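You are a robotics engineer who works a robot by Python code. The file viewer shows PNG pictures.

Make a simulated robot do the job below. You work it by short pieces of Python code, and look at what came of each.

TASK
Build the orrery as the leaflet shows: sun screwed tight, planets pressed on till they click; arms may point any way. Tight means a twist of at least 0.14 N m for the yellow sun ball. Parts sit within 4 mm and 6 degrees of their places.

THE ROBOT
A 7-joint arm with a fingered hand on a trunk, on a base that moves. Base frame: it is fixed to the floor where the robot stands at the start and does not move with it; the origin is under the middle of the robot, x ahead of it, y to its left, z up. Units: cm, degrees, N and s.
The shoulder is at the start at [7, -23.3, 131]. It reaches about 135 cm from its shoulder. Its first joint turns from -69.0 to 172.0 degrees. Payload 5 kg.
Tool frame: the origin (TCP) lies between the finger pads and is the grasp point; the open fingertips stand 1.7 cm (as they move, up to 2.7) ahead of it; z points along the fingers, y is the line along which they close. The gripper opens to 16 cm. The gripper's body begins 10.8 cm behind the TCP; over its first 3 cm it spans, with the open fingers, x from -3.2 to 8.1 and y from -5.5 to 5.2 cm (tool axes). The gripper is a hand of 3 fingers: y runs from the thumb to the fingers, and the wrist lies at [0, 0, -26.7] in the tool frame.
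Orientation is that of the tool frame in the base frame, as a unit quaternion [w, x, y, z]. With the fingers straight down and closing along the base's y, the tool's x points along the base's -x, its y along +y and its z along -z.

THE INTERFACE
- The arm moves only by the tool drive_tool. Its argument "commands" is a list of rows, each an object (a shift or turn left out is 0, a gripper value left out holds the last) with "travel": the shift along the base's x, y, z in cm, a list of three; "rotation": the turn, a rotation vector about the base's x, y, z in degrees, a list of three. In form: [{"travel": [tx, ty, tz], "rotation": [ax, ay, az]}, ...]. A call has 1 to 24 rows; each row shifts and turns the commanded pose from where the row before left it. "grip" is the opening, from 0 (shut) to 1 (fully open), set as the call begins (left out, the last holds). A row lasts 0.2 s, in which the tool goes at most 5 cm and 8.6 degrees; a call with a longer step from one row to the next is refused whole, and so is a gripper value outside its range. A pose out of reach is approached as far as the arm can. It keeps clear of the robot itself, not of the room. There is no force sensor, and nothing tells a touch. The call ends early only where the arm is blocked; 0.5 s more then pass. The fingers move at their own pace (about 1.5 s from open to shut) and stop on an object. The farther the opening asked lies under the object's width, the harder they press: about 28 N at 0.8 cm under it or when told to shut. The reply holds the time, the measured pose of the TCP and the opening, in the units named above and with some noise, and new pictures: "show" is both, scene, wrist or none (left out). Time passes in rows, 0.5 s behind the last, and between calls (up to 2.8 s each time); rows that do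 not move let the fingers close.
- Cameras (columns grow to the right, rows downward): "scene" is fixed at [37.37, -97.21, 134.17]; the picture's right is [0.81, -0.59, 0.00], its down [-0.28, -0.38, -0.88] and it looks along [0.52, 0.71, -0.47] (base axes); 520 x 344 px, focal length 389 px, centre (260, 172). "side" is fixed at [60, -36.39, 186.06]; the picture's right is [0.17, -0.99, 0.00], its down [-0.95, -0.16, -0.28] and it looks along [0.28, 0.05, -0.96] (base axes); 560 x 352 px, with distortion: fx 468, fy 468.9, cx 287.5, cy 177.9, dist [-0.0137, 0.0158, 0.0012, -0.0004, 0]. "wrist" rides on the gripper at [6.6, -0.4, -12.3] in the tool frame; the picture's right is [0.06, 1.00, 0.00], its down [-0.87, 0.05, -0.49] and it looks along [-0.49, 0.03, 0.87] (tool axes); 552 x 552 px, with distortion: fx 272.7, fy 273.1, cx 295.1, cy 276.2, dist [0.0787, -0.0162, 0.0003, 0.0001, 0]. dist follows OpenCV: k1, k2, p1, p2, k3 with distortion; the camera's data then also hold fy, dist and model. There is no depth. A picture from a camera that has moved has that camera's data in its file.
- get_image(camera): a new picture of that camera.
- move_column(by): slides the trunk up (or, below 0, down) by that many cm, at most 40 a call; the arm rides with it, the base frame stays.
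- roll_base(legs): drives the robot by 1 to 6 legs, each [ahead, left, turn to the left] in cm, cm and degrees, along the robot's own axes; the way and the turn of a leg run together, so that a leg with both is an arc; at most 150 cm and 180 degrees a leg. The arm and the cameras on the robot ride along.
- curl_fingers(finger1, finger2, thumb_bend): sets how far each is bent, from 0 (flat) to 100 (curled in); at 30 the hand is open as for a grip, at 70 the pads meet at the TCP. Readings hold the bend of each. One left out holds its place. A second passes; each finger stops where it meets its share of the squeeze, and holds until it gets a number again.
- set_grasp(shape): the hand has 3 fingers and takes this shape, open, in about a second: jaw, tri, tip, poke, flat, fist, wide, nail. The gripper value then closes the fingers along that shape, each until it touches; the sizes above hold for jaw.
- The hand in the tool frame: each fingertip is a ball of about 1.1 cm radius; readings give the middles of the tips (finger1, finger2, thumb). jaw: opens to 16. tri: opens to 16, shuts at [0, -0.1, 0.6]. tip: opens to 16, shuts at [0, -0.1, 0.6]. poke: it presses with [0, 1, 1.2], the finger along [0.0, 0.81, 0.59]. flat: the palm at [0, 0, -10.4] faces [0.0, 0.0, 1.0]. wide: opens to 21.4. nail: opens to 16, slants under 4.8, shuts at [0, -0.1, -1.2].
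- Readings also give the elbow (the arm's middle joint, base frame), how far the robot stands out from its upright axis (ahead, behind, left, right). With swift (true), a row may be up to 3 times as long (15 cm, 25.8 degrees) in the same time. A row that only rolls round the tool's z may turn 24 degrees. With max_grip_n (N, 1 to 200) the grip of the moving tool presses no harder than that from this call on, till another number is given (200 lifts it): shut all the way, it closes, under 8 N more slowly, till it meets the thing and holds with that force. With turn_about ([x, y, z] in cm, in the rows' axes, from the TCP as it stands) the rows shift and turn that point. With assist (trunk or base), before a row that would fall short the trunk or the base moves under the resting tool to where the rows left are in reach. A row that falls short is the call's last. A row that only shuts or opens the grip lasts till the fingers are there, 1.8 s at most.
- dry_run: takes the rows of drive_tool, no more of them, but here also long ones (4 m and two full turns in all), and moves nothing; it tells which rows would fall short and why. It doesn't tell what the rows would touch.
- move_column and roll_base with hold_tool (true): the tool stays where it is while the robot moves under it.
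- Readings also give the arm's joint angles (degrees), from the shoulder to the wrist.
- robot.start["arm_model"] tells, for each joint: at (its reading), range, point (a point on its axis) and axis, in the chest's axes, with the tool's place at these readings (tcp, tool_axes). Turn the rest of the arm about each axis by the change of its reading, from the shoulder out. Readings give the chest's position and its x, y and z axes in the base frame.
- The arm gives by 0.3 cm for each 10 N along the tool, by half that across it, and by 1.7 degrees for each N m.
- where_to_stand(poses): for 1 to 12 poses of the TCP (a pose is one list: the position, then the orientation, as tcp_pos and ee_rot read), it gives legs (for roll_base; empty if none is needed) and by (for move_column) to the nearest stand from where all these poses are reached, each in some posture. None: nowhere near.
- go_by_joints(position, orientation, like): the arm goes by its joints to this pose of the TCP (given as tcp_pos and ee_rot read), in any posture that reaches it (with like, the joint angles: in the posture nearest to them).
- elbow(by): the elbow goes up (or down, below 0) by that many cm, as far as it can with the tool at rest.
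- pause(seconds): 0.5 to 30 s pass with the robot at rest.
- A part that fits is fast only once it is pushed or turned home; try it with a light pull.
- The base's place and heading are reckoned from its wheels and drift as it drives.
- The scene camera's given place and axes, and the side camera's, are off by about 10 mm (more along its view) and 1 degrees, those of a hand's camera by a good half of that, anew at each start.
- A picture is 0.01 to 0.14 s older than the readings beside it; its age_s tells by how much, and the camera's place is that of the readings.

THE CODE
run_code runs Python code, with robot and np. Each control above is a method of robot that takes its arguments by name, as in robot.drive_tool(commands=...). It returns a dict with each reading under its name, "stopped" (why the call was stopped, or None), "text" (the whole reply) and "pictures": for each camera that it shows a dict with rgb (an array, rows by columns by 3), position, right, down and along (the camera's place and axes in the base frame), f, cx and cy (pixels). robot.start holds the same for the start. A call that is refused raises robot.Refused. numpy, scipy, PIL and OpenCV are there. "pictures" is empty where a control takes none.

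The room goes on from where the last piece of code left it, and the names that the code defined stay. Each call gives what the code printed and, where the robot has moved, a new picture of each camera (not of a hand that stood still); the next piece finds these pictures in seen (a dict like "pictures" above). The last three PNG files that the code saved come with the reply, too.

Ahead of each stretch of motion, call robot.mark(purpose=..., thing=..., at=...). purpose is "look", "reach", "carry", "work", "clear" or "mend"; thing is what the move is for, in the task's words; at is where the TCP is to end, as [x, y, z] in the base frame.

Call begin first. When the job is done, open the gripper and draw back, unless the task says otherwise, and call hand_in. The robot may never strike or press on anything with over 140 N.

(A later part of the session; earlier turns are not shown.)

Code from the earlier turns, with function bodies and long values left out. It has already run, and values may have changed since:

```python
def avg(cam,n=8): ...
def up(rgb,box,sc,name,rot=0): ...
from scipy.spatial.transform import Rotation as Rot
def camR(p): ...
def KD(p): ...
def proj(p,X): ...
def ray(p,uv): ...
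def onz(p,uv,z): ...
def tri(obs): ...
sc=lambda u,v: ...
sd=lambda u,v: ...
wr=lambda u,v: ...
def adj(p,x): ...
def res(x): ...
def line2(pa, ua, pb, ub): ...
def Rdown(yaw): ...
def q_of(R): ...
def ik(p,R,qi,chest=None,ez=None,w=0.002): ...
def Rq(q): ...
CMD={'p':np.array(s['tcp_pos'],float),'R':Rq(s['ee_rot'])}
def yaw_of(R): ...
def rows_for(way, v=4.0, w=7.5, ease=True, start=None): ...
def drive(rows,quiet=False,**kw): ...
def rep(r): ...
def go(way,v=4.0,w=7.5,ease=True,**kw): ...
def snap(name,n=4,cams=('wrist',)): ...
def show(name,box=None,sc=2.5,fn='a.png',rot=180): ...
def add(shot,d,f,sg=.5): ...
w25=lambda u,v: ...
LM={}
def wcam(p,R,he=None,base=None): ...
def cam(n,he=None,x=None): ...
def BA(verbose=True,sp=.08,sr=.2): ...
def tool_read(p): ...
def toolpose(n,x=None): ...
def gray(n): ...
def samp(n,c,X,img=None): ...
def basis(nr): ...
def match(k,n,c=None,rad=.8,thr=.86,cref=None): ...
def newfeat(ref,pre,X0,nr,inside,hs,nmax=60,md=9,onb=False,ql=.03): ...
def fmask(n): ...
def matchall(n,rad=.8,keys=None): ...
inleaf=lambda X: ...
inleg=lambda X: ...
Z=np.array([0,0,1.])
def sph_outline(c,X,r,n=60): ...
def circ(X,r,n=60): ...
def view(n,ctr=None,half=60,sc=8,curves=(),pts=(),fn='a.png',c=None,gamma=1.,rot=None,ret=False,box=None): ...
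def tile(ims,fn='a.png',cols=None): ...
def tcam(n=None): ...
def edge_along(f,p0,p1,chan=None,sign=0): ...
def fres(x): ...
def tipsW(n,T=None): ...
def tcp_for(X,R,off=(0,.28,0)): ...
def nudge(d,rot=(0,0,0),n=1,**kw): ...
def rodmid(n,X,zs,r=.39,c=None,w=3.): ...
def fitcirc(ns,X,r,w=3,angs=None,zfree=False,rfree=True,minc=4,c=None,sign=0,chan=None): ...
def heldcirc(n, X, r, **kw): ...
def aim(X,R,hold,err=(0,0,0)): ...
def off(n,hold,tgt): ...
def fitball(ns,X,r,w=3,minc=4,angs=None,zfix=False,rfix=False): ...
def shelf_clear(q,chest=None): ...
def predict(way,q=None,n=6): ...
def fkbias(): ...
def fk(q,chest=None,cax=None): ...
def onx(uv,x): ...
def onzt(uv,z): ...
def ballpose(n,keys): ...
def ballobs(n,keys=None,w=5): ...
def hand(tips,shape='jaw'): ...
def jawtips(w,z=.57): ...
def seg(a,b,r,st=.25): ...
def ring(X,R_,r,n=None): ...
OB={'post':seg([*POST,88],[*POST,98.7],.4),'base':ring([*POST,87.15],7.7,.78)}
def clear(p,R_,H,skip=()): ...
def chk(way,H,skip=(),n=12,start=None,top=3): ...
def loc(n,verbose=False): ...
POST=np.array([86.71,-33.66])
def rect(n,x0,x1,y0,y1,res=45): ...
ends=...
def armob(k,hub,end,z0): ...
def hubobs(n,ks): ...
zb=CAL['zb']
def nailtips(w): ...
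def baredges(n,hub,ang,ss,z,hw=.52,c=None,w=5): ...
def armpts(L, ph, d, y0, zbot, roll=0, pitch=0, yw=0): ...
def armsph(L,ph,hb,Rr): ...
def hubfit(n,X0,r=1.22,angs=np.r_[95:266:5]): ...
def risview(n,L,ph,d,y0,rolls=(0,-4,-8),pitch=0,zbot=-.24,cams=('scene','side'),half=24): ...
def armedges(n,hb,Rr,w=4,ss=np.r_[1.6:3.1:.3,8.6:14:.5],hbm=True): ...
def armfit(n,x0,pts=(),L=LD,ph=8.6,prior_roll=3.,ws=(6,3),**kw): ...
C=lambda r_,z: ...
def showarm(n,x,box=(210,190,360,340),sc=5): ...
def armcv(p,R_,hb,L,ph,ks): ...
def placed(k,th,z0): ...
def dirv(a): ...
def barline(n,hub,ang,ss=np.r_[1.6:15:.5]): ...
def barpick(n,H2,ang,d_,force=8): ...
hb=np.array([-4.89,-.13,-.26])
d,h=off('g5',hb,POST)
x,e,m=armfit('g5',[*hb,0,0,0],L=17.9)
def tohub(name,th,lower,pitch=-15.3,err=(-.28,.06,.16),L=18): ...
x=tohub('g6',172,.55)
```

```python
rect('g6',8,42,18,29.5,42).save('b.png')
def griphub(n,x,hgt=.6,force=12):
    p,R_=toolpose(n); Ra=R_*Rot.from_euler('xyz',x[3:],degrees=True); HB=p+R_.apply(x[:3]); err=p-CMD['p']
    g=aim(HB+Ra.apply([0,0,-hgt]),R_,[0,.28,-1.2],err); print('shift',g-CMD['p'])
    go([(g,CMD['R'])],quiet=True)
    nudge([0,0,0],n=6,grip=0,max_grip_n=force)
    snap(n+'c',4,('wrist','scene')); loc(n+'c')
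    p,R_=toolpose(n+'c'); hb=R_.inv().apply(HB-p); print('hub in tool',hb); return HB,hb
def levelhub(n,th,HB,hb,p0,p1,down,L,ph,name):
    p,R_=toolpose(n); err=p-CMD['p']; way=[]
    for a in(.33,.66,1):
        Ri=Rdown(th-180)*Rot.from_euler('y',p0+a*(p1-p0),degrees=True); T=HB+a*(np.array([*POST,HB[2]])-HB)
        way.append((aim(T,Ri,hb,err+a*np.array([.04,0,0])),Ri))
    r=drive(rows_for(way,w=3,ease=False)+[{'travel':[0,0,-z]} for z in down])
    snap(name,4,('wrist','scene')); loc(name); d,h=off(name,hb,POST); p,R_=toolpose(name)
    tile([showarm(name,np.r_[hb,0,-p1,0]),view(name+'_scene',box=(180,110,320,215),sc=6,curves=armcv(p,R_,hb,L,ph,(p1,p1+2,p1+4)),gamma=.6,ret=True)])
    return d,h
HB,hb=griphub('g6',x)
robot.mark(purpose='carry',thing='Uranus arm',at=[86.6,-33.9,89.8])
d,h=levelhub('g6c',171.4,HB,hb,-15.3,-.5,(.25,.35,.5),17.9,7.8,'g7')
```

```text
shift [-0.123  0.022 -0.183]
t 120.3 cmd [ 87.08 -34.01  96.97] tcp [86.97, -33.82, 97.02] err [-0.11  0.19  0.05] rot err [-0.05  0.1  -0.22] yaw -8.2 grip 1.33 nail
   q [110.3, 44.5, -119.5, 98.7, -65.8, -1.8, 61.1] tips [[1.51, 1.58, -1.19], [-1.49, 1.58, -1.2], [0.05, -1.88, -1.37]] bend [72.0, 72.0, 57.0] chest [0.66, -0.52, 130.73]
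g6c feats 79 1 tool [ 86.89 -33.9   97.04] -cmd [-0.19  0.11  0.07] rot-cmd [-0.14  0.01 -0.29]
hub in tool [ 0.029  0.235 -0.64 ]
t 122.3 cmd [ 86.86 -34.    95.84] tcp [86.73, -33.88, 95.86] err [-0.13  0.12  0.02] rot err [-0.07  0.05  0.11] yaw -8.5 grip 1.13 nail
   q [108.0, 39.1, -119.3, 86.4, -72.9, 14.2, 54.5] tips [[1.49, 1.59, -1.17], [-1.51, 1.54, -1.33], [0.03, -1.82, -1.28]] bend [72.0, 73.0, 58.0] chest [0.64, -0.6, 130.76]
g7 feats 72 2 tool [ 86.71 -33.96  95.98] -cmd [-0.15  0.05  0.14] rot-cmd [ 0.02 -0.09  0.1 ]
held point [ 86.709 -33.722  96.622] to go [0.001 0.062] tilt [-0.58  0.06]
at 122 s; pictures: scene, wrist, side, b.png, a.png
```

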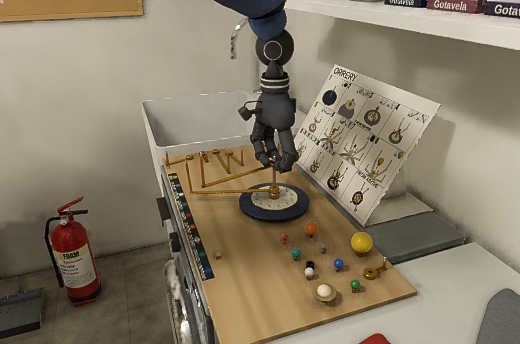

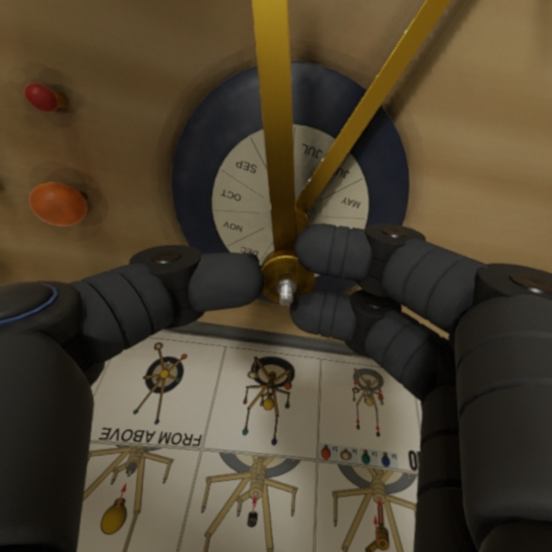

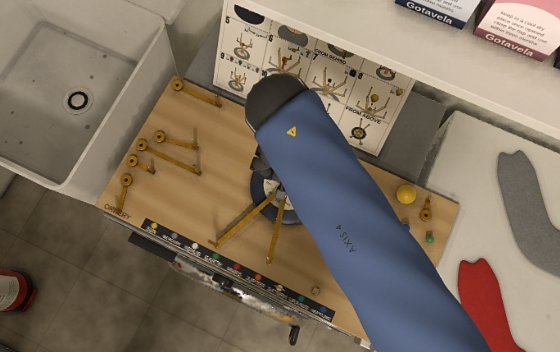

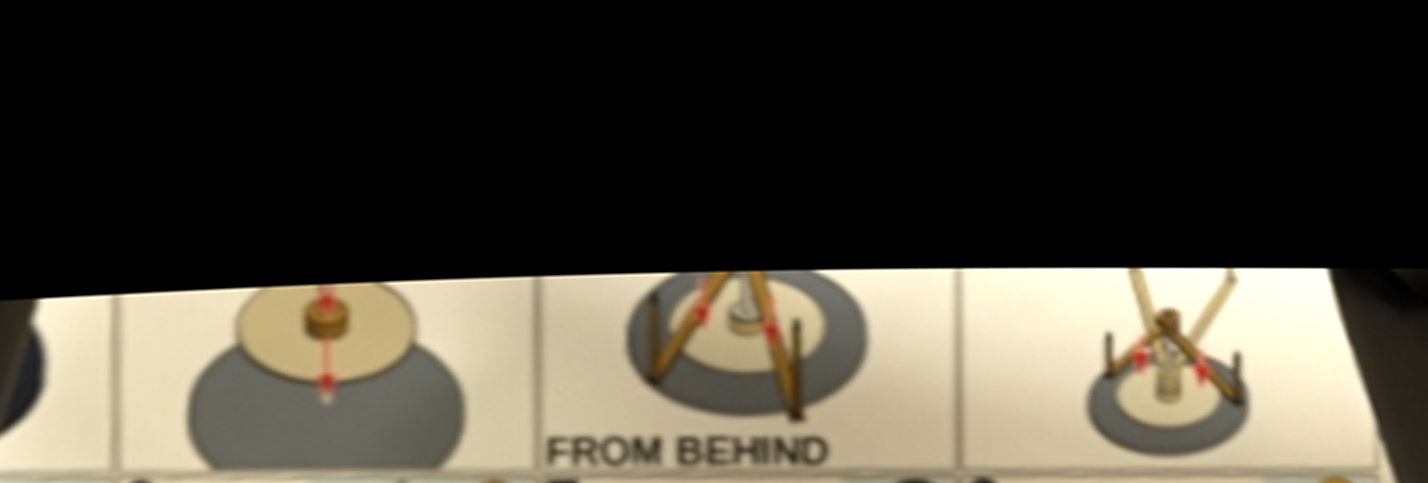

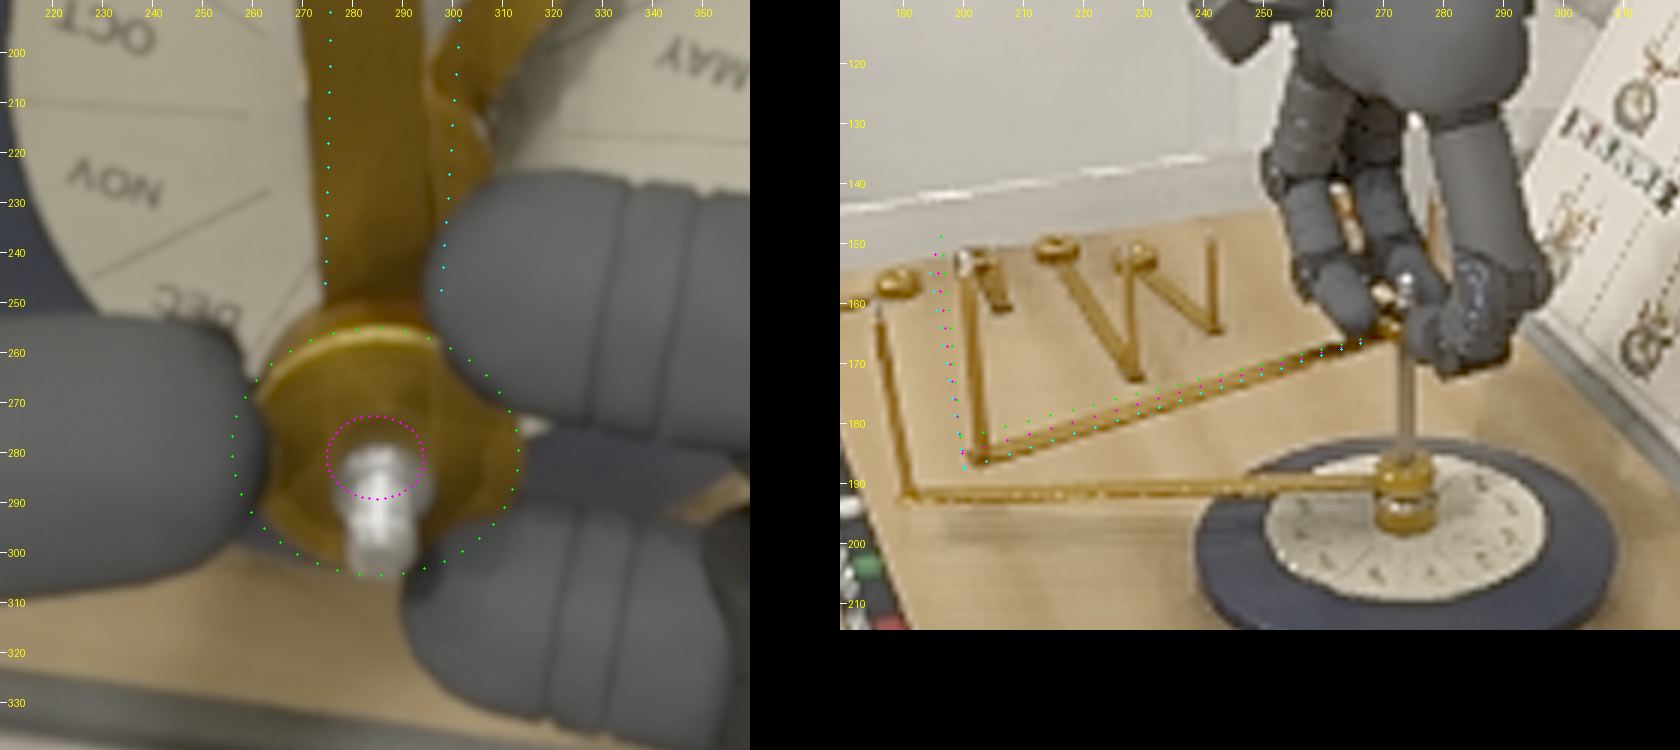

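```python
def slide(d,h,zt,name,force=9):
    dz=h[2]-zt; n=max(1,int(np.ceil((dz-1.6)/1.4)))
    rows=[{'travel':[d[0],d[1],-.6]}]+[{'travel':[0,0,-(dz-1.6)/n]}]*n+[{'travel':[0,0,-.5]},{'travel':[0,0,-.3]},{'travel':[0,0,-.2]}] if dz>2 else [{'travel':[d[0],d[1],-dz/3]}]+[{'travel':[0,0,-dz/3]}]*2
    r=drive(rows,max_grip_n=force)
    snap(name,4,('wrist','scene')); loc(name); return off(name,hb,POST)
d,h=slide(d,h,90.2,'g8')
cv=[circ([*POST,z],1.22) for z in(89.5,90.36,91.22)]
tile([showarm('g8',np.r_[hb,0,0,-4]),view('g8_scene',[*POST,90.3],16,24,cv,gamma=.6,ret=True)])
```

```text
t 124.1 cmd [ 86.86 -33.94  89.42] tcp [86.65, -33.83, 89.84] err [-0.21  0.11  0.42] rot err [ 0.03 -0.08 -0.  ] yaw -8.6 grip 1.34 nail
   q [103.4, 38.8, -119.9, 85.3, -69.0, 11.3, 54.7] tips [[1.56, 1.44, -1.35], [-1.5, 1.37, -1.28], [-0.03, -1.92, -1.29]] bend [73.0, 73.0, 57.0] chest [0.34, -0.53, 131.08]
g8 feats 29 0 tool [ 86.74 -33.84  90.02] -cmd [-0.12  0.1   0.6 ] rot-cmd [ 0.17 -0.1   0.03]
held point [ 86.735 -33.606  90.657] to go [-0.025 -0.054] tilt [-0.6 -0.1]
at 124 s; pictures: scene, wrist, side, a.png
```

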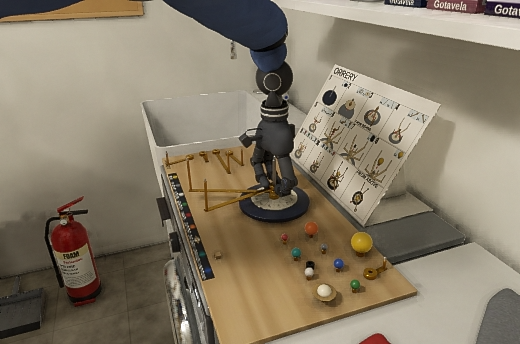

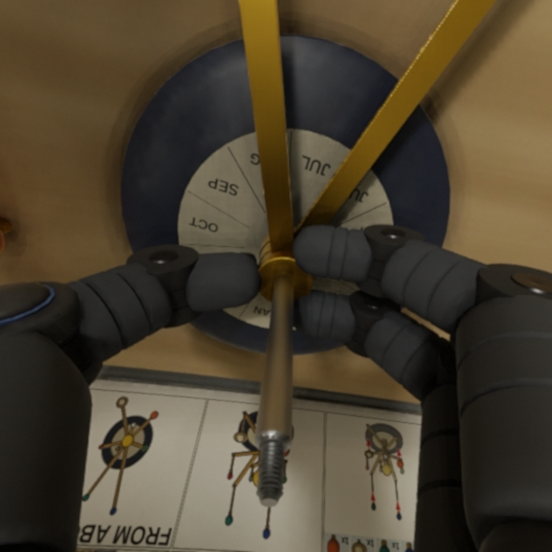

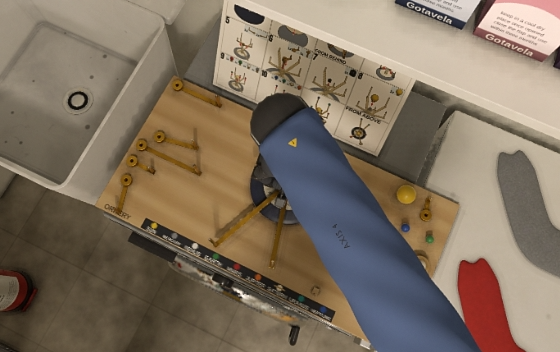

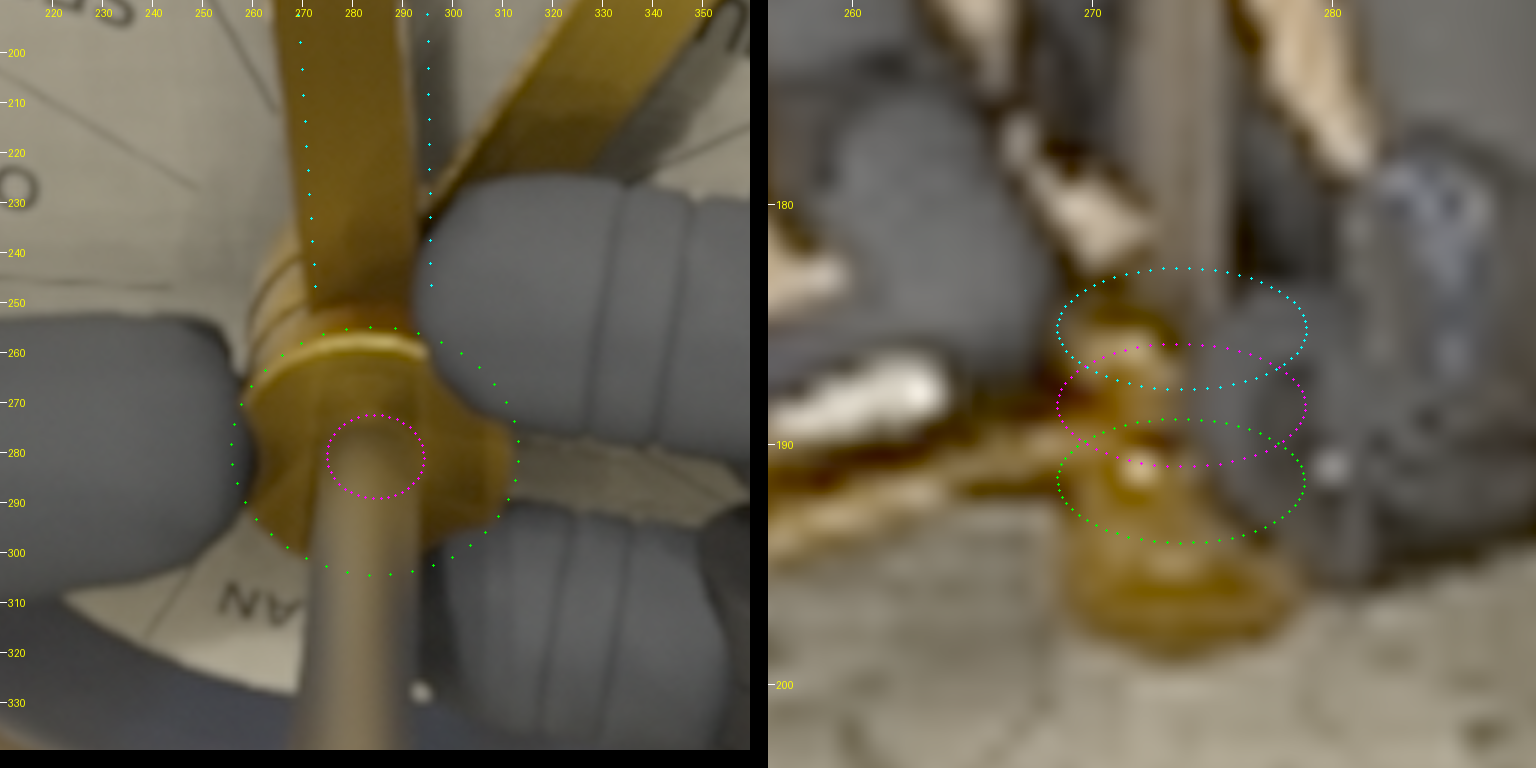

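```python
placed('A',178,90.3)
HF=LM['hF'].copy(); angF=-105.4; RF=Rdown(angF+180)
ends['E']=(92.15,-11.65); armob('E',LM['hE'],ends['E'],zb); armob('G',LM['hG'],ends['G'],zb); armob('C',LM['hC'],ends['C'],zb)
for d_ in(8,8.4,8.7,9,9.4):
    G=HF+d_*dirv(angF); print(d_,{k:round(float(v),2) for k,v in clear(np.array([G[0],G[1],86.15]),RF,hand(nailtips(2.3),'nail'),skip=('armF',)).items() if v<2})
G=HF+8.7*dirv(angF); p0=CMD['p'].copy()
way=[(p0+[0,0,5],CMD['R']),(p0+[0,0,10.8],Rdown(-4)),([87.3,-20,99.5],Rdown(40)),([G[0]+.2,G[1]-.1,95],RF),([G[0]+.2,G[1]-.1,91.5],RF)]
chk(way,hand(nailtips(3.),'nail'),skip=('armA','armD'))
robot.mark(purpose='clear',thing='Uranus arm',at=[86.8,-33.9,100.2])
r=drive([{'travel':[0,0,0]}]*2+rows_for(way[:2],v=3.5),grip=3.7/16,quiet=True)
robot.mark(purpose='reach',thing='Saturn arm',at=[float(G[0]),float(G[1]),86.1])
r=go(way[2:],v=3.5,w=8.4,grip=2.3/16)
snap('h1',4,('wrist','scene','side')); hubobs('h1','EFG'); loc('h1')
cv=[circ([*POST,z],1.22) for z in(89.5,90.36,91.22)]
tile([view('h1',box=(0,0,552,552),sc=1.4,curves=[circ(HF,1.2)]+[OB[k][:,:3] for k in('risE','risG','risF')],gamma=.7,ret=True),view('h1_scene',[*POST,90.3],14,27,cv,gamma=.7,ret=True)])
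```

```text
8 {'armE': 0.03, 'risE': 1.46, 'armG': 0.54, 'risG': -0.38}
8.4 {'armE': 0.04, 'risE': 1.07, 'armG': 0.78, 'risG': 0.01}
8.7 {'armE': 0.06, 'risE': 0.77, 'armG': 0.99, 'risG': 0.31}
9 {'armE': 0.08, 'risE': 0.47, 'armG': 1.21, 'risG': 0.61}
9.4 {'armE': 0.1, 'risE': 0.08, 'armG': 1.53, 'risG': 1.0}
 -> [ 86.9 -33.9  94.4] [('post', 1.1), ('base', 3.46), ('jup', 7.32)]
 -> [ 86.9 -33.9 100.2] [('post', 1.1), ('base', 8.14), ('jup', 10.57)]
 -> [ 87.3 -20.   99.5] [('post', 1.1), ('risF', 7.2), ('risE', 10.74)]
 -> [88.4 -8.  95. ] [('risF', 3.8), ('risE', 4.31), ('risG', 5.79)]
 -> [88.4 -8.  91.5] [('risE', 1.76), ('risG', 2.74), ('risF', 3.55)]
t 129.9 cmd [88.36 -7.98 91.5 ] tcp [88.34, -7.95, 91.53] err [-0.02  0.03  0.03] rot err [0.25 0.05 0.13] yaw 74.7 grip 2.36 nail
   q [107.0, 16.6, -125.0, 82.5, -62.0, 19.7, -8.8] tips [[1.51, 2.23, -1.23], [-1.53, 2.19, -1.14], [0.04, -2.32, -1.25]] bend [70.0, 70.0, 55.0] chest [0.68, -0.24, 130.84]
h1 E [-0.01  0.03  0.  ] 0.39 0.008 60
h1 F [-0.    0.04  0.  ] 0.36 0.009 60
h1 G [-0.02  0.03  0.  ] 0.36 0.011 60
h1 feats 1 0 tool [88.31 -7.98 91.57] -cmd [-0.05 -0.    0.07] rot-cmd [0.35 0.08 0.01]
at 130 s; pictures: scene, wrist, side, a.png
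```

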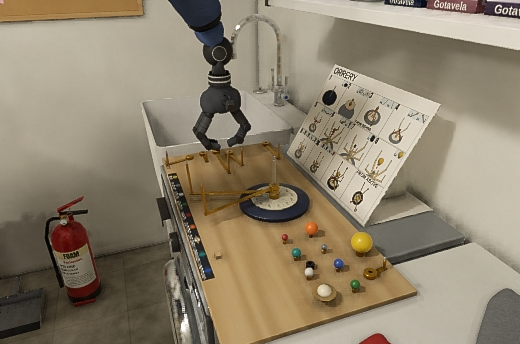

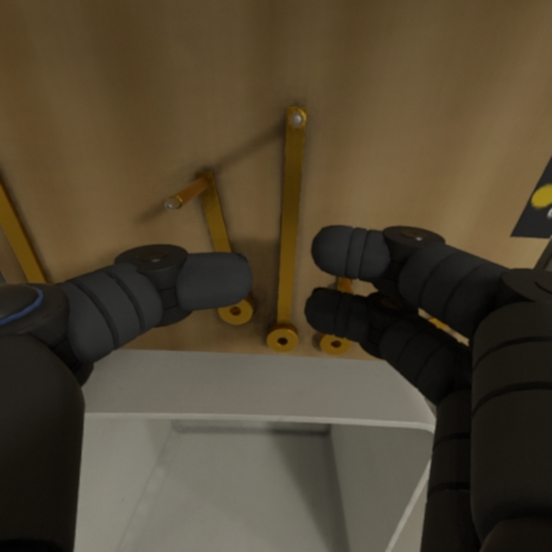

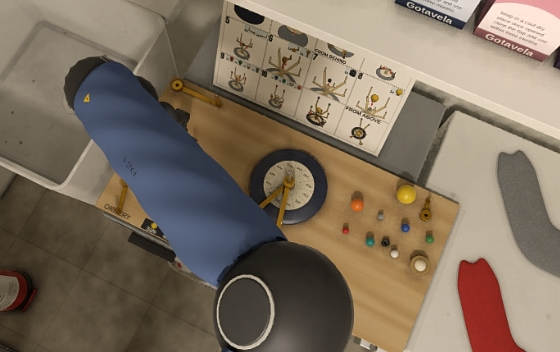

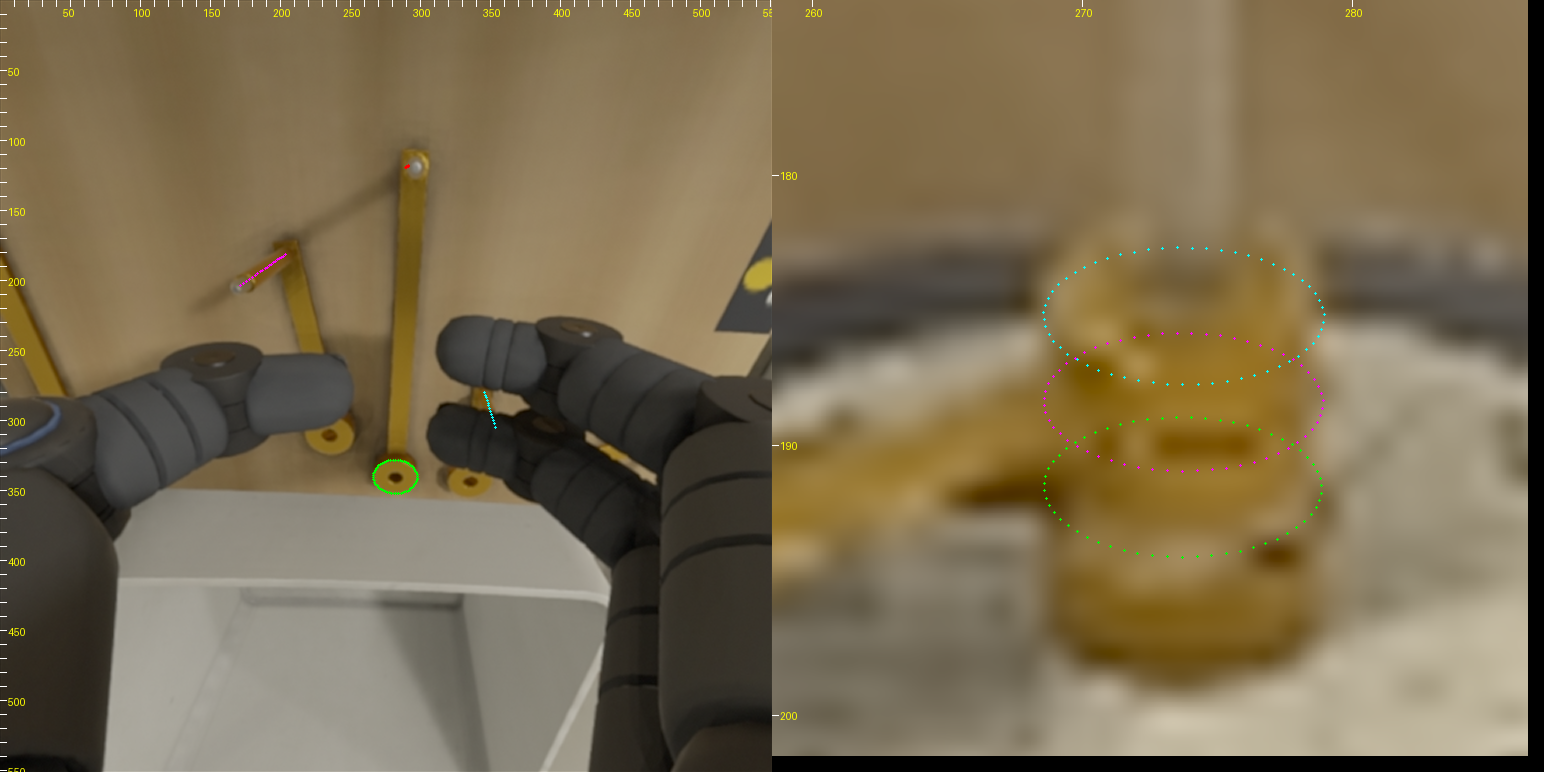

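```python
names=['Rdown','aim','rows_for','drive','go','nudge','rep','snap','loc','toolpose','cam','off','heldcirc','barline','barpick','tohub','griphub','levelhub','slide','placed','armob','view','tile','fitcirc','hand','clear','chk','nailtips','jawtips']
HF=LM['hF']; print(HF)
H2,a2_,n_,wd=barline('h1',HF,-105.4,ss=np.r_[1.6:13.2:.4]); print(H2,a2_,n_,wd)
cv=[np.array([H2+s*dirv(a2_)+sg*.49*np.cross(Z,dirv(a2_)) for s in np.arange(1.4,14,.25) for sg in(-1,1)])]
cv[0][:,2]=zb+.2
view('h1',box=(100,60,500,460),sc=2.2,curves=cv,gamma=.7)
for d_ in (7.5,8,8.5,8.9,9.3,10):
    G=H2+d_*dirv(a2_); R=Rdown(a2_+180); g=aim([G[0],G[1],86.14],R,[0,-.14,0])
    c=clear(g,R,hand(nailtips(2.3),'nail'),skip=('armF',)); print(d_,sorted([(round(v,2),k) for k,v in c.items()])[:4])
```

```text
[90.468  0.507 87.157]
[90.468  0.507 87.157] -106.20401176268149 29 0.9705521155715036
7.5 [(np.float64(-0.93), 'risG'), (np.float64(0.08), 'armE'), (np.float64(0.21), 'armG'), (np.float64(1.83), 'risE')]
8 [(np.float64(-0.43), 'risG'), (np.float64(0.11), 'armE'), (np.float64(0.44), 'armG'), (np.float64(1.34), 'risE')]
8.5 [(np.float64(0.07), 'risG'), (np.float64(0.15), 'armE'), (np.float64(0.75), 'armG'), (np.float64(0.85), 'risE')]
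8.9 [(np.float64(0.18), 'armE'), (np.float64(0.46), 'risE'), (np.float64(0.47), 'risG'), (np.float64(1.04), 'armG')]
9.3 [(np.float64(0.07), 'risE'), (np.float64(0.21), 'armE'), (np.float64(0.87), 'risG'), (np.float64(1.36), 'armG')]
10 [(np.float64(-0.62), 'risE'), (np.float64(0.25), 'armE'), (np.float64(1.57), 'risG'), (np.float64(1.95), 'armG')]
at 130 s; pictures: a.png
```

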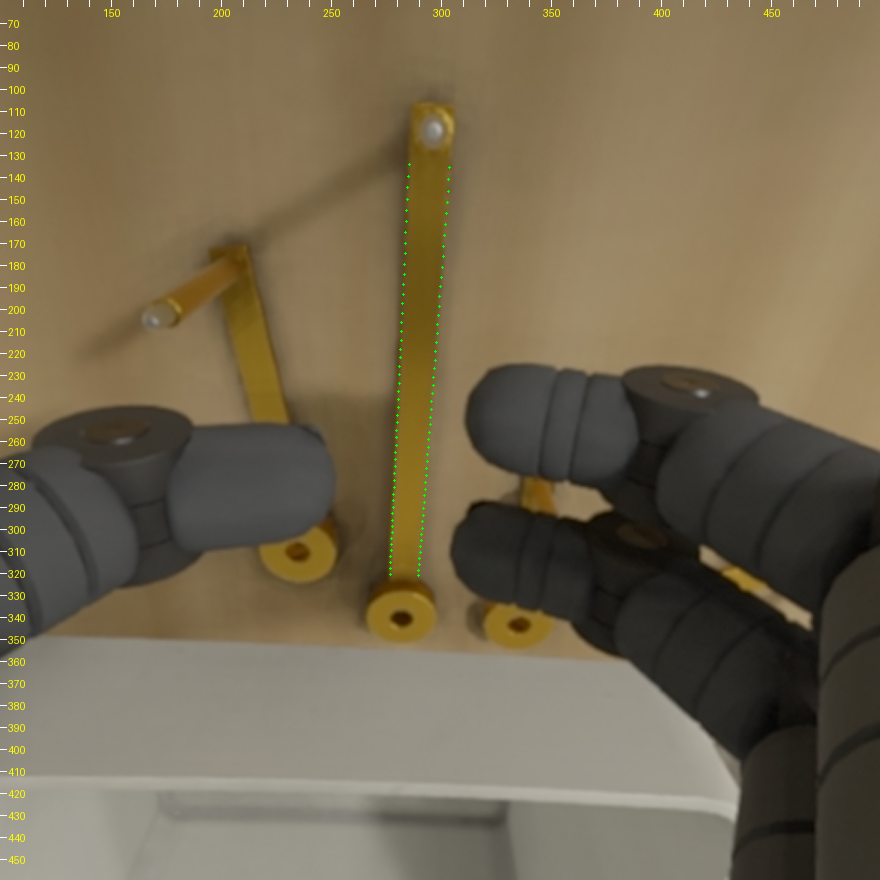

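```python
c=cam('h1'); print('risE top',onz(c,np.array([[168.5,205.5]]),zb+5.1),'base',onz(c,np.array([[204,178]]),zb+.2), 'F top',onz(c,np.array([[296,118]]),zb+6.7))
barpick('h1',H2,a2_,8.9)
tile([view('h1d',box=(150,120,450,420),sc=2,gamma=.7,ret=True),view('h1c',box=(150,120,450,420),sc=2,gamma=.7,ret=True)])
```

```text
risE top [[ 92.208 -11.621  91.449]] base [[ 92.063 -11.806  86.549]] F top [[ 86.382 -13.584  93.049]]
t 131.4 cmd [87.9  -8.   85.79] tcp [87.81, -8.0, 85.97] err [-0.09 -0.    0.18] rot err [ 0.    0.   -0.22] yaw 73.6 grip 2.36 nail
   q [103.1, 16.5, -125.3, 81.9, -60.3, 16.3, -7.8] tips [[1.51, 2.23, -1.23], [-1.53, 2.19, -1.14], [0.04, -2.32, -1.25]] bend [70.0, 70.0, 55.0] chest [0.65, -0.22, 130.84]
t 133.4 cmd [87.9  -8.   85.79] tcp [87.85, -7.97, 85.93] err [-0.05  0.03  0.14] rot err [ 0.05 -0.25 -0.06] yaw 73.7 grip 0.38 nail
   q [103.1, 16.5, -125.3, 81.8, -60.2, 16.2, -7.8] tips [[1.5, 1.14, -1.27], [-1.47, 1.15, -1.16], [0.06, -1.53, -1.42]] bend [74.0, 74.0, 59.0] chest [0.63, -0.22, 130.83]
[87.914 -7.959 86.135] [87.951 -7.928 86.092]
at 133 s; pictures: scene, wrist, side, a.png
```

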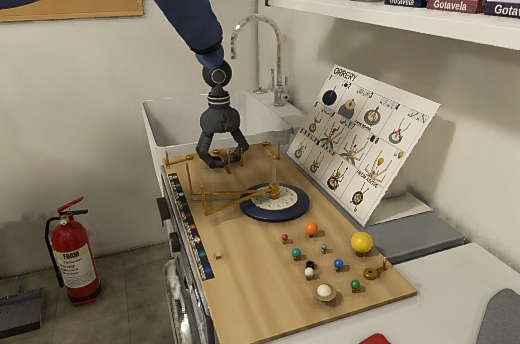

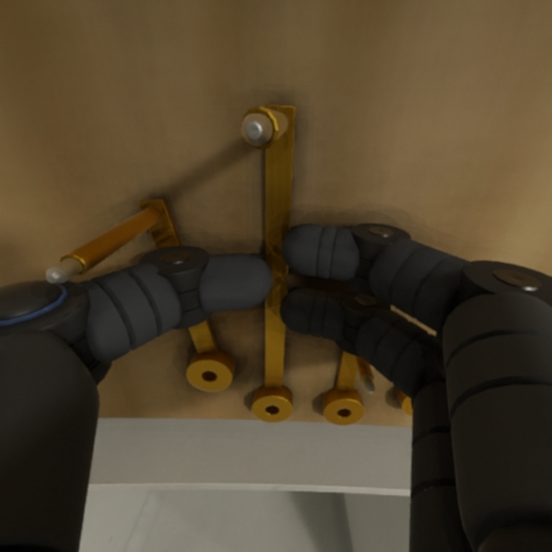

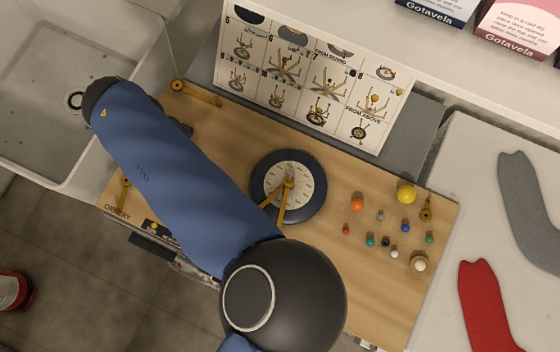

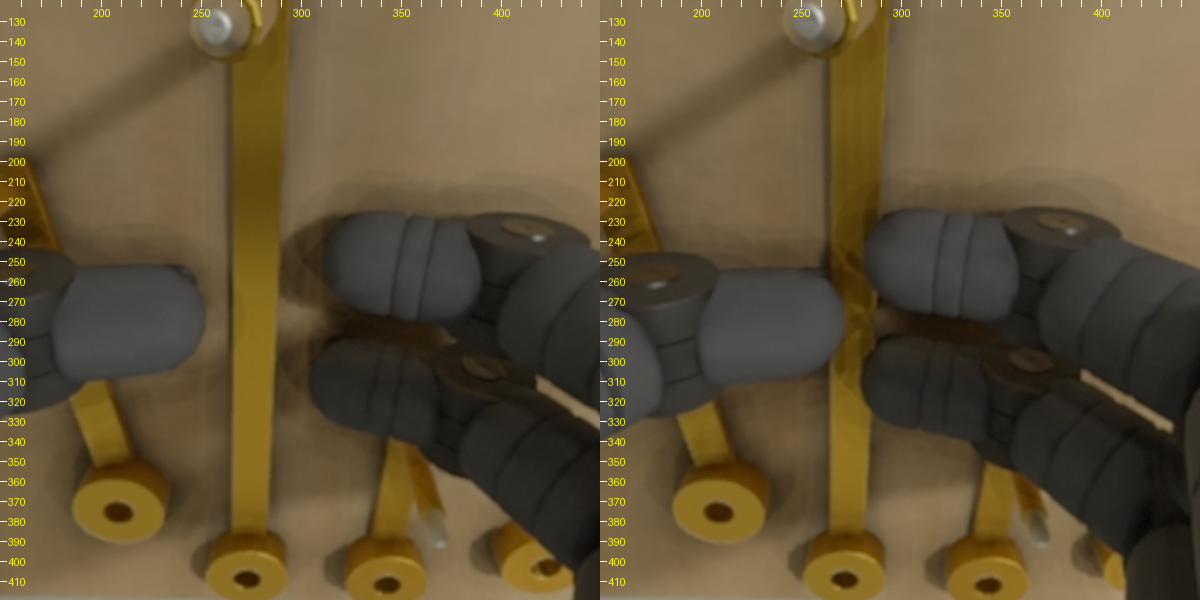

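```python
robot.mark(purpose='carry',thing='Saturn arm',at=[88.5,-25,99.5])
r=drive([{'travel':[0,0,z]} for z in (.5,.8,1.2,1.8,1.8,1.2)])
snap('h2',4,('wrist','scene'))
X,rr,e,n_=heldcirc('h2',[-8.9,-.14,-1.08],.41,w=5,minc=2,sign=1,chan=[1,1,0]); print(X,rr,e,n_)
X2,rr,e,n_=heldcirc('h2',X,1.21,w=3,minc=2); print(X2,rr,e,n_)
tile([view('h2',box=(230,370,320,450),sc=7,c=tcam(),curves=[circ(X,.41,30),circ(X,1.21,40)],gamma=.7,ret=True),view('h2_scene',box=(160,90,300,200),sc=5,gamma=.6,ret=True)])
```

```text
t 135.1 cmd [87.9  -8.   93.09] tcp [87.7, -7.83, 93.34] err [-0.2   0.17  0.25] rot err [ 0.05 -0.25 -0.06] yaw 73.7 grip 0.35 nail
   q [107.8, 17.3, -123.8, 83.8, -63.4, 19.3, -7.5] tips [[1.5, 1.14, -1.27], [-1.47, 1.15, -1.16], [-0.01, -1.46, -1.34]] bend [74.0, 74.0, 60.0] chest [0.63, -0.48, 131.07]
[-8.894 -0.2   -1.08 ] 0.37138805443970013 0.015603996105053447 60
[-8.823 -0.184 -1.08 ] 1.1769076449908722 0.01253591452866798 60
at 135 s; pictures: scene, wrist, side, a.png
```

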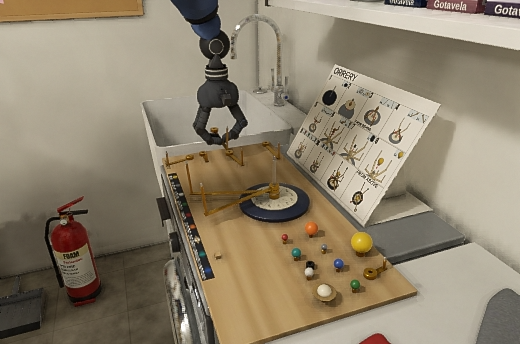

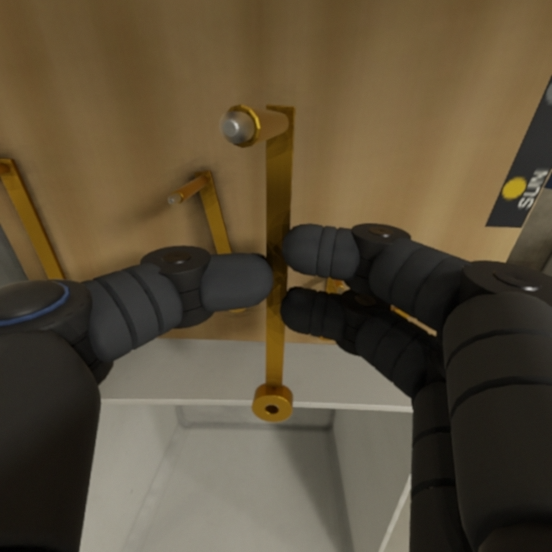

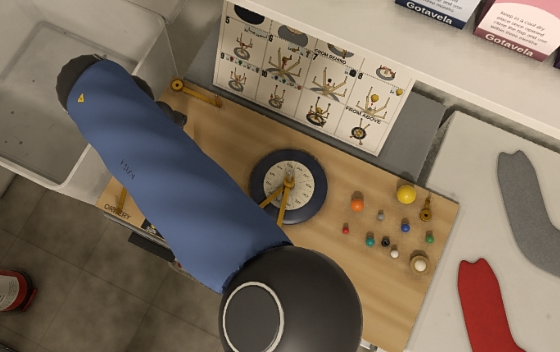

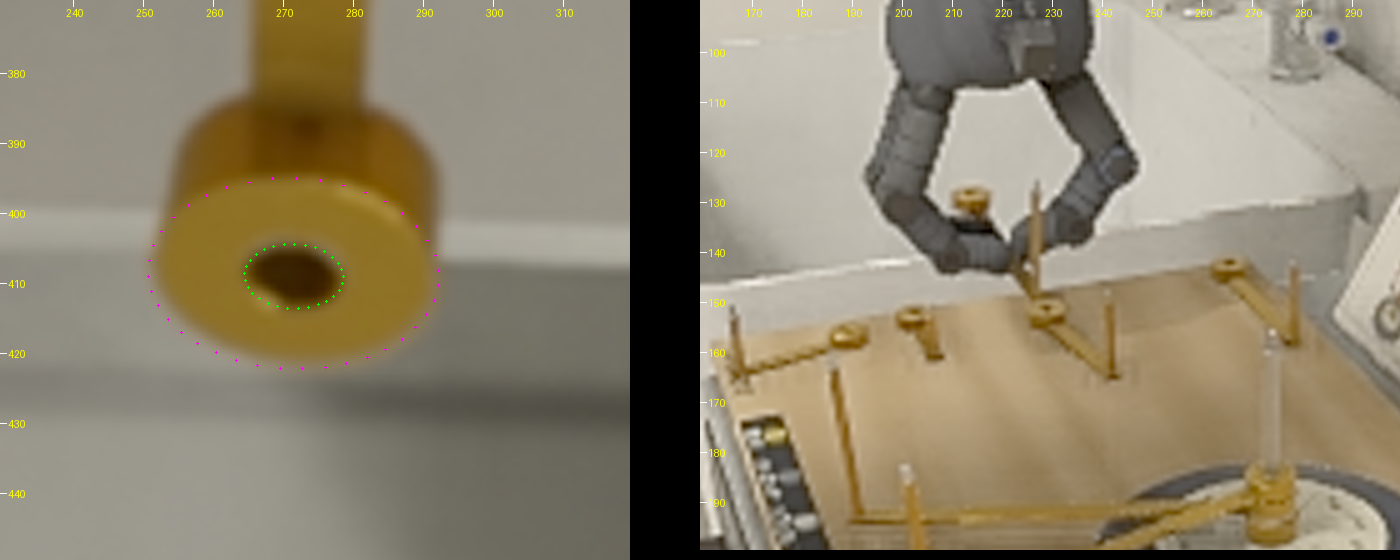

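```python
c=tcam()
for nm,uv in (('h1d',(258,130.5)),('h2',(237.5,126))):
    print(nm,onz(c,np.array([uv]),-.25-6.7))
OB.pop('armF',None); OB.pop('risF',None)
hb=np.array([-8.87,-.19+.05,-.25])
th=102; R=Rdown(th-180); g=aim([*POST,99.9],R,hb,(-.15,.05,.1)); print(g)
way=[([87.5,-12,99.6],Rdown(40)),([85.5,-19,100.2],Rdown(-20)),(g,R)]
chk(way,hand(nailtips(.4),'nail'))
predict(way)
```

```text
h1d [[ 5.716 -0.157 -6.95 ]]
h2 [[ 5.751 -0.443 -6.95 ]]
[ 85.153 -25.005  99.55 ]
 -> [ 87.5 -12.   99.6] [('risE', 3.57), ('risG', 5.05), ('armE', 7.42)]
 -> [ 85.5 -19.  100.2] [('risE', 9.15), ('post', 9.46), ('risD', 11.82)]
 -> [ 85.2 -25.   99.6] [('post', 6.22), ('risD', 9.71), ('armA', 10.47)]
[ 87.5 -12.   99.6] 40 q [ 110.   22. -119.   85.  -71.   20.   22.] err 0.0 shelf 11.9
[ 85.5 -19.  100.2] -20 q [ 107.   30. -113.   89.  -77.   15.   77.] err 0.0 shelf 11.8
[ 85.2 -25.   99.6] -78 q [ 104.   36. -108.   89.  -80.   12.  130.] err 0.0 shelf 10.5
at 135 s; pictures: none, as the robot has not moved
```

```python
robot.mark(purpose='carry',thing='Saturn arm',at=[float(v) for v in g])
r=go(way,v=3.5,w=8)
snap('h3',4,('wrist','scene')); loc('h3')
X,rr,e,n_=heldcirc('h3',[-8.9,-.2,-1.08],.41,w=5,minc=2,sign=1,chan=[1,1,0]); print(X,rr,e,n_)
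X2,rr,e,n_=heldcirc('h3',X,1.21,w=3,minc=2); print(X2,rr,e,n_)
d,h=off('h3',hb,POST)
tile([view('h3',box=(225,340,325,450),sc=6,curves=[circ([*POST,99],.2,12),circ([*POST,98],.385,20)],gamma=.7,ret=True),view('h3_scene',box=(200,100,320,210),sc=6,gamma=.6,ret=True)])
```

```text
t 139.4 cmd [ 85.15 -25.    99.55] tcp [84.96, -25.04, 99.51] err [-0.19 -0.04 -0.04] rot err [ 0.06  0.25 -0.14] yaw -78.1 grip 0.33 nail
   q [110.0, 34.3, -117.3, 90.4, -74.2, 16.2, 132.5] tips [[1.5, 1.14, -1.27], [-1.47, 1.15, -1.16], [-0.01, -1.46, -1.34]] bend [74.0, 74.0, 60.0] chest [0.7, -0.52, 131.04]
h3 feats 45 8 tool [ 85.01 -24.98  99.66] -cmd [-0.14  0.03  0.11] rot-cmd [ 0.14  0.16 -0.22]
[-8.875 -0.233 -1.08 ] 0.36109139917574695 0.006065646753697612 60
[-8.845 -0.176 -1.08 ] 1.1393017072004927 0.02319330503811856 59
held point [ 86.688 -33.689  99.885] to go [0.022 0.029] tilt [ 0.16 -0.14]
at 139 s; pictures: scene, wrist, side, a.png
```

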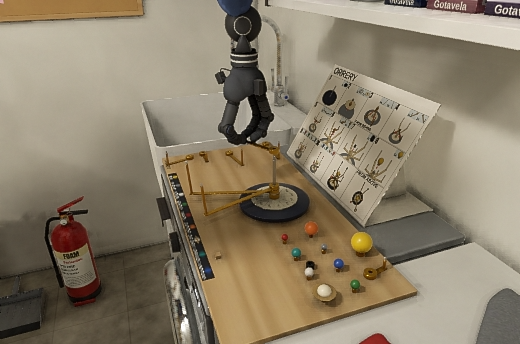

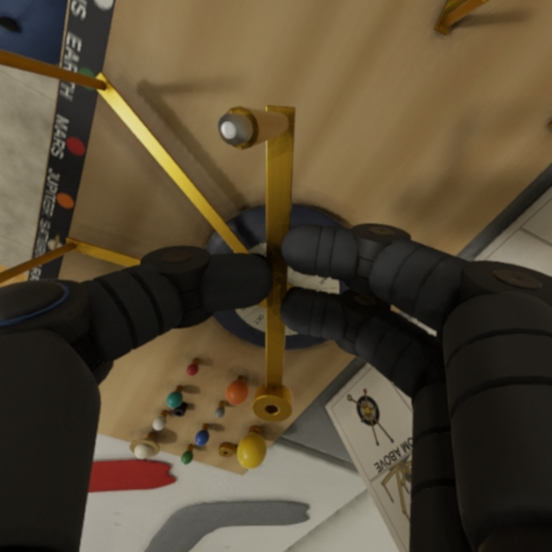

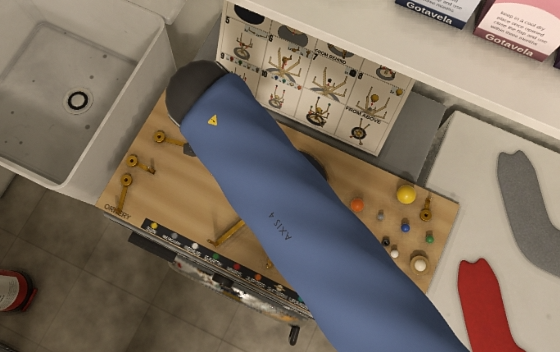

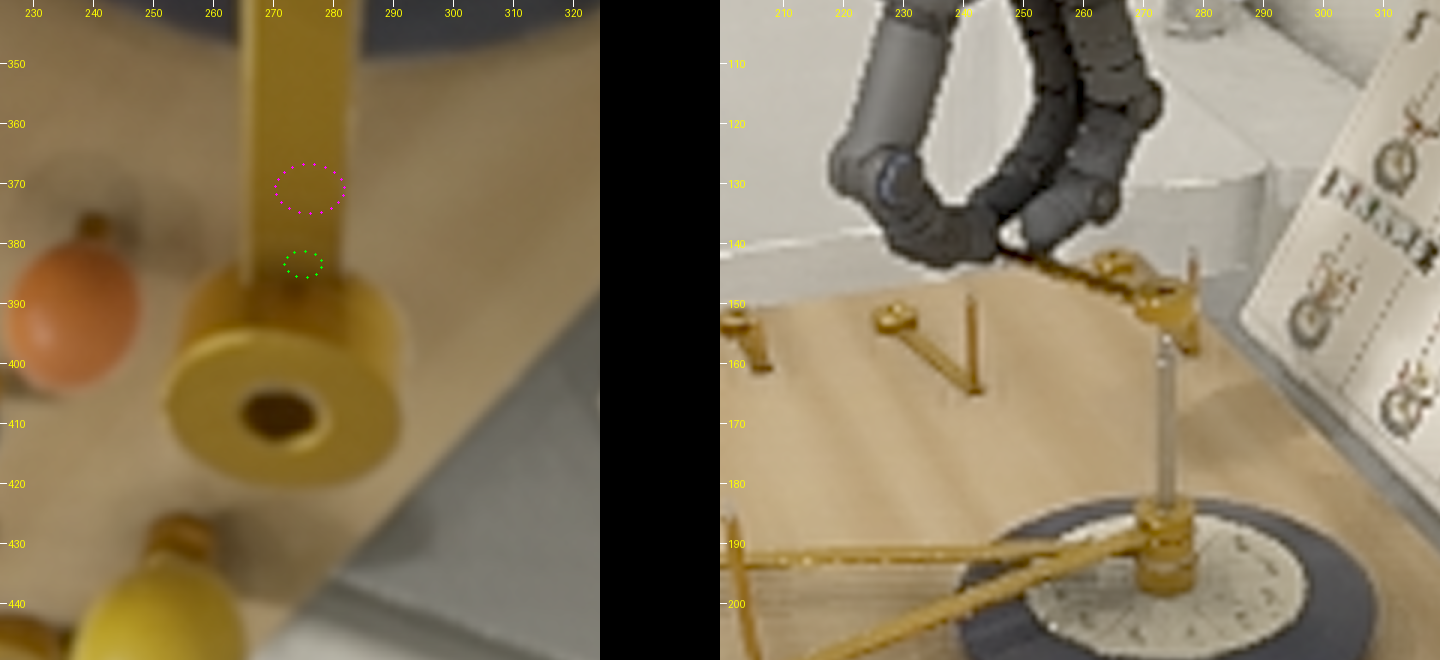

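```python
r=drive([{'travel':[d[0]-.02,d[1],-.6]},{'travel':[0,0,-.6]},{'travel':[0,0,-.4]}])
snap('h4',4,('wrist','scene')); loc('h4')
X,rr,e,n_=heldcirc('h4',[-8.9,-.2,-1.08],.41,w=5,minc=2,sign=1,chan=[1,1,0]); print(X,rr,e,n_)
X2,rr,e,n_=heldcirc('h4',X,1.21,w=3,minc=2); print(X2,rr,e,n_)
print(onz(tcam(),np.array([[232,127]]),-6.95))
d,h=off('h4',hb,POST)
tile([view('h4',box=(225,340,325,450),sc=6,curves=[circ([*POST,99],.2,12),circ([*POST,98],.385,20)],gamma=.7,ret=True),view('h4_scene',box=(200,100,320,210),sc=6,gamma=.6,ret=True)])
```

```text
t 140.5 cmd [ 85.15 -24.98  97.95] tcp [85.0, -24.86, 97.99] err [-0.15  0.12  0.04] rot err [0.06 0.25 0.02] yaw -78.0 grip 0.33 nail
   q [109.4, 34.1, -118.4, 90.5, -72.7, 15.7, 132.8] tips [[1.5, 1.14, -1.27], [-1.47, 1.15, -1.16], [-0.04, -1.47, -1.39]] bend [74.0, 74.0, 60.0] chest [0.66, -0.54, 130.89]
h4 feats 43 8 tool [ 84.95 -24.91  98.01] -cmd [-0.2   0.07  0.06] rot-cmd [ 0.12  0.2  -0.09]
[-8.882 -0.198 -1.08 ] 0.36211399016680174 0.009713694671989792 60
[-8.86  -0.132 -1.08 ] 1.1544098147924773 0.011787906171434104 59
[[ 5.731 -0.522 -6.95 ]]
held point [ 86.649 -33.614  98.237] to go [ 0.061 -0.046] tilt [ 0.2  -0.12]
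at 140 s; pictures: scene, wrist, side, a.png
```

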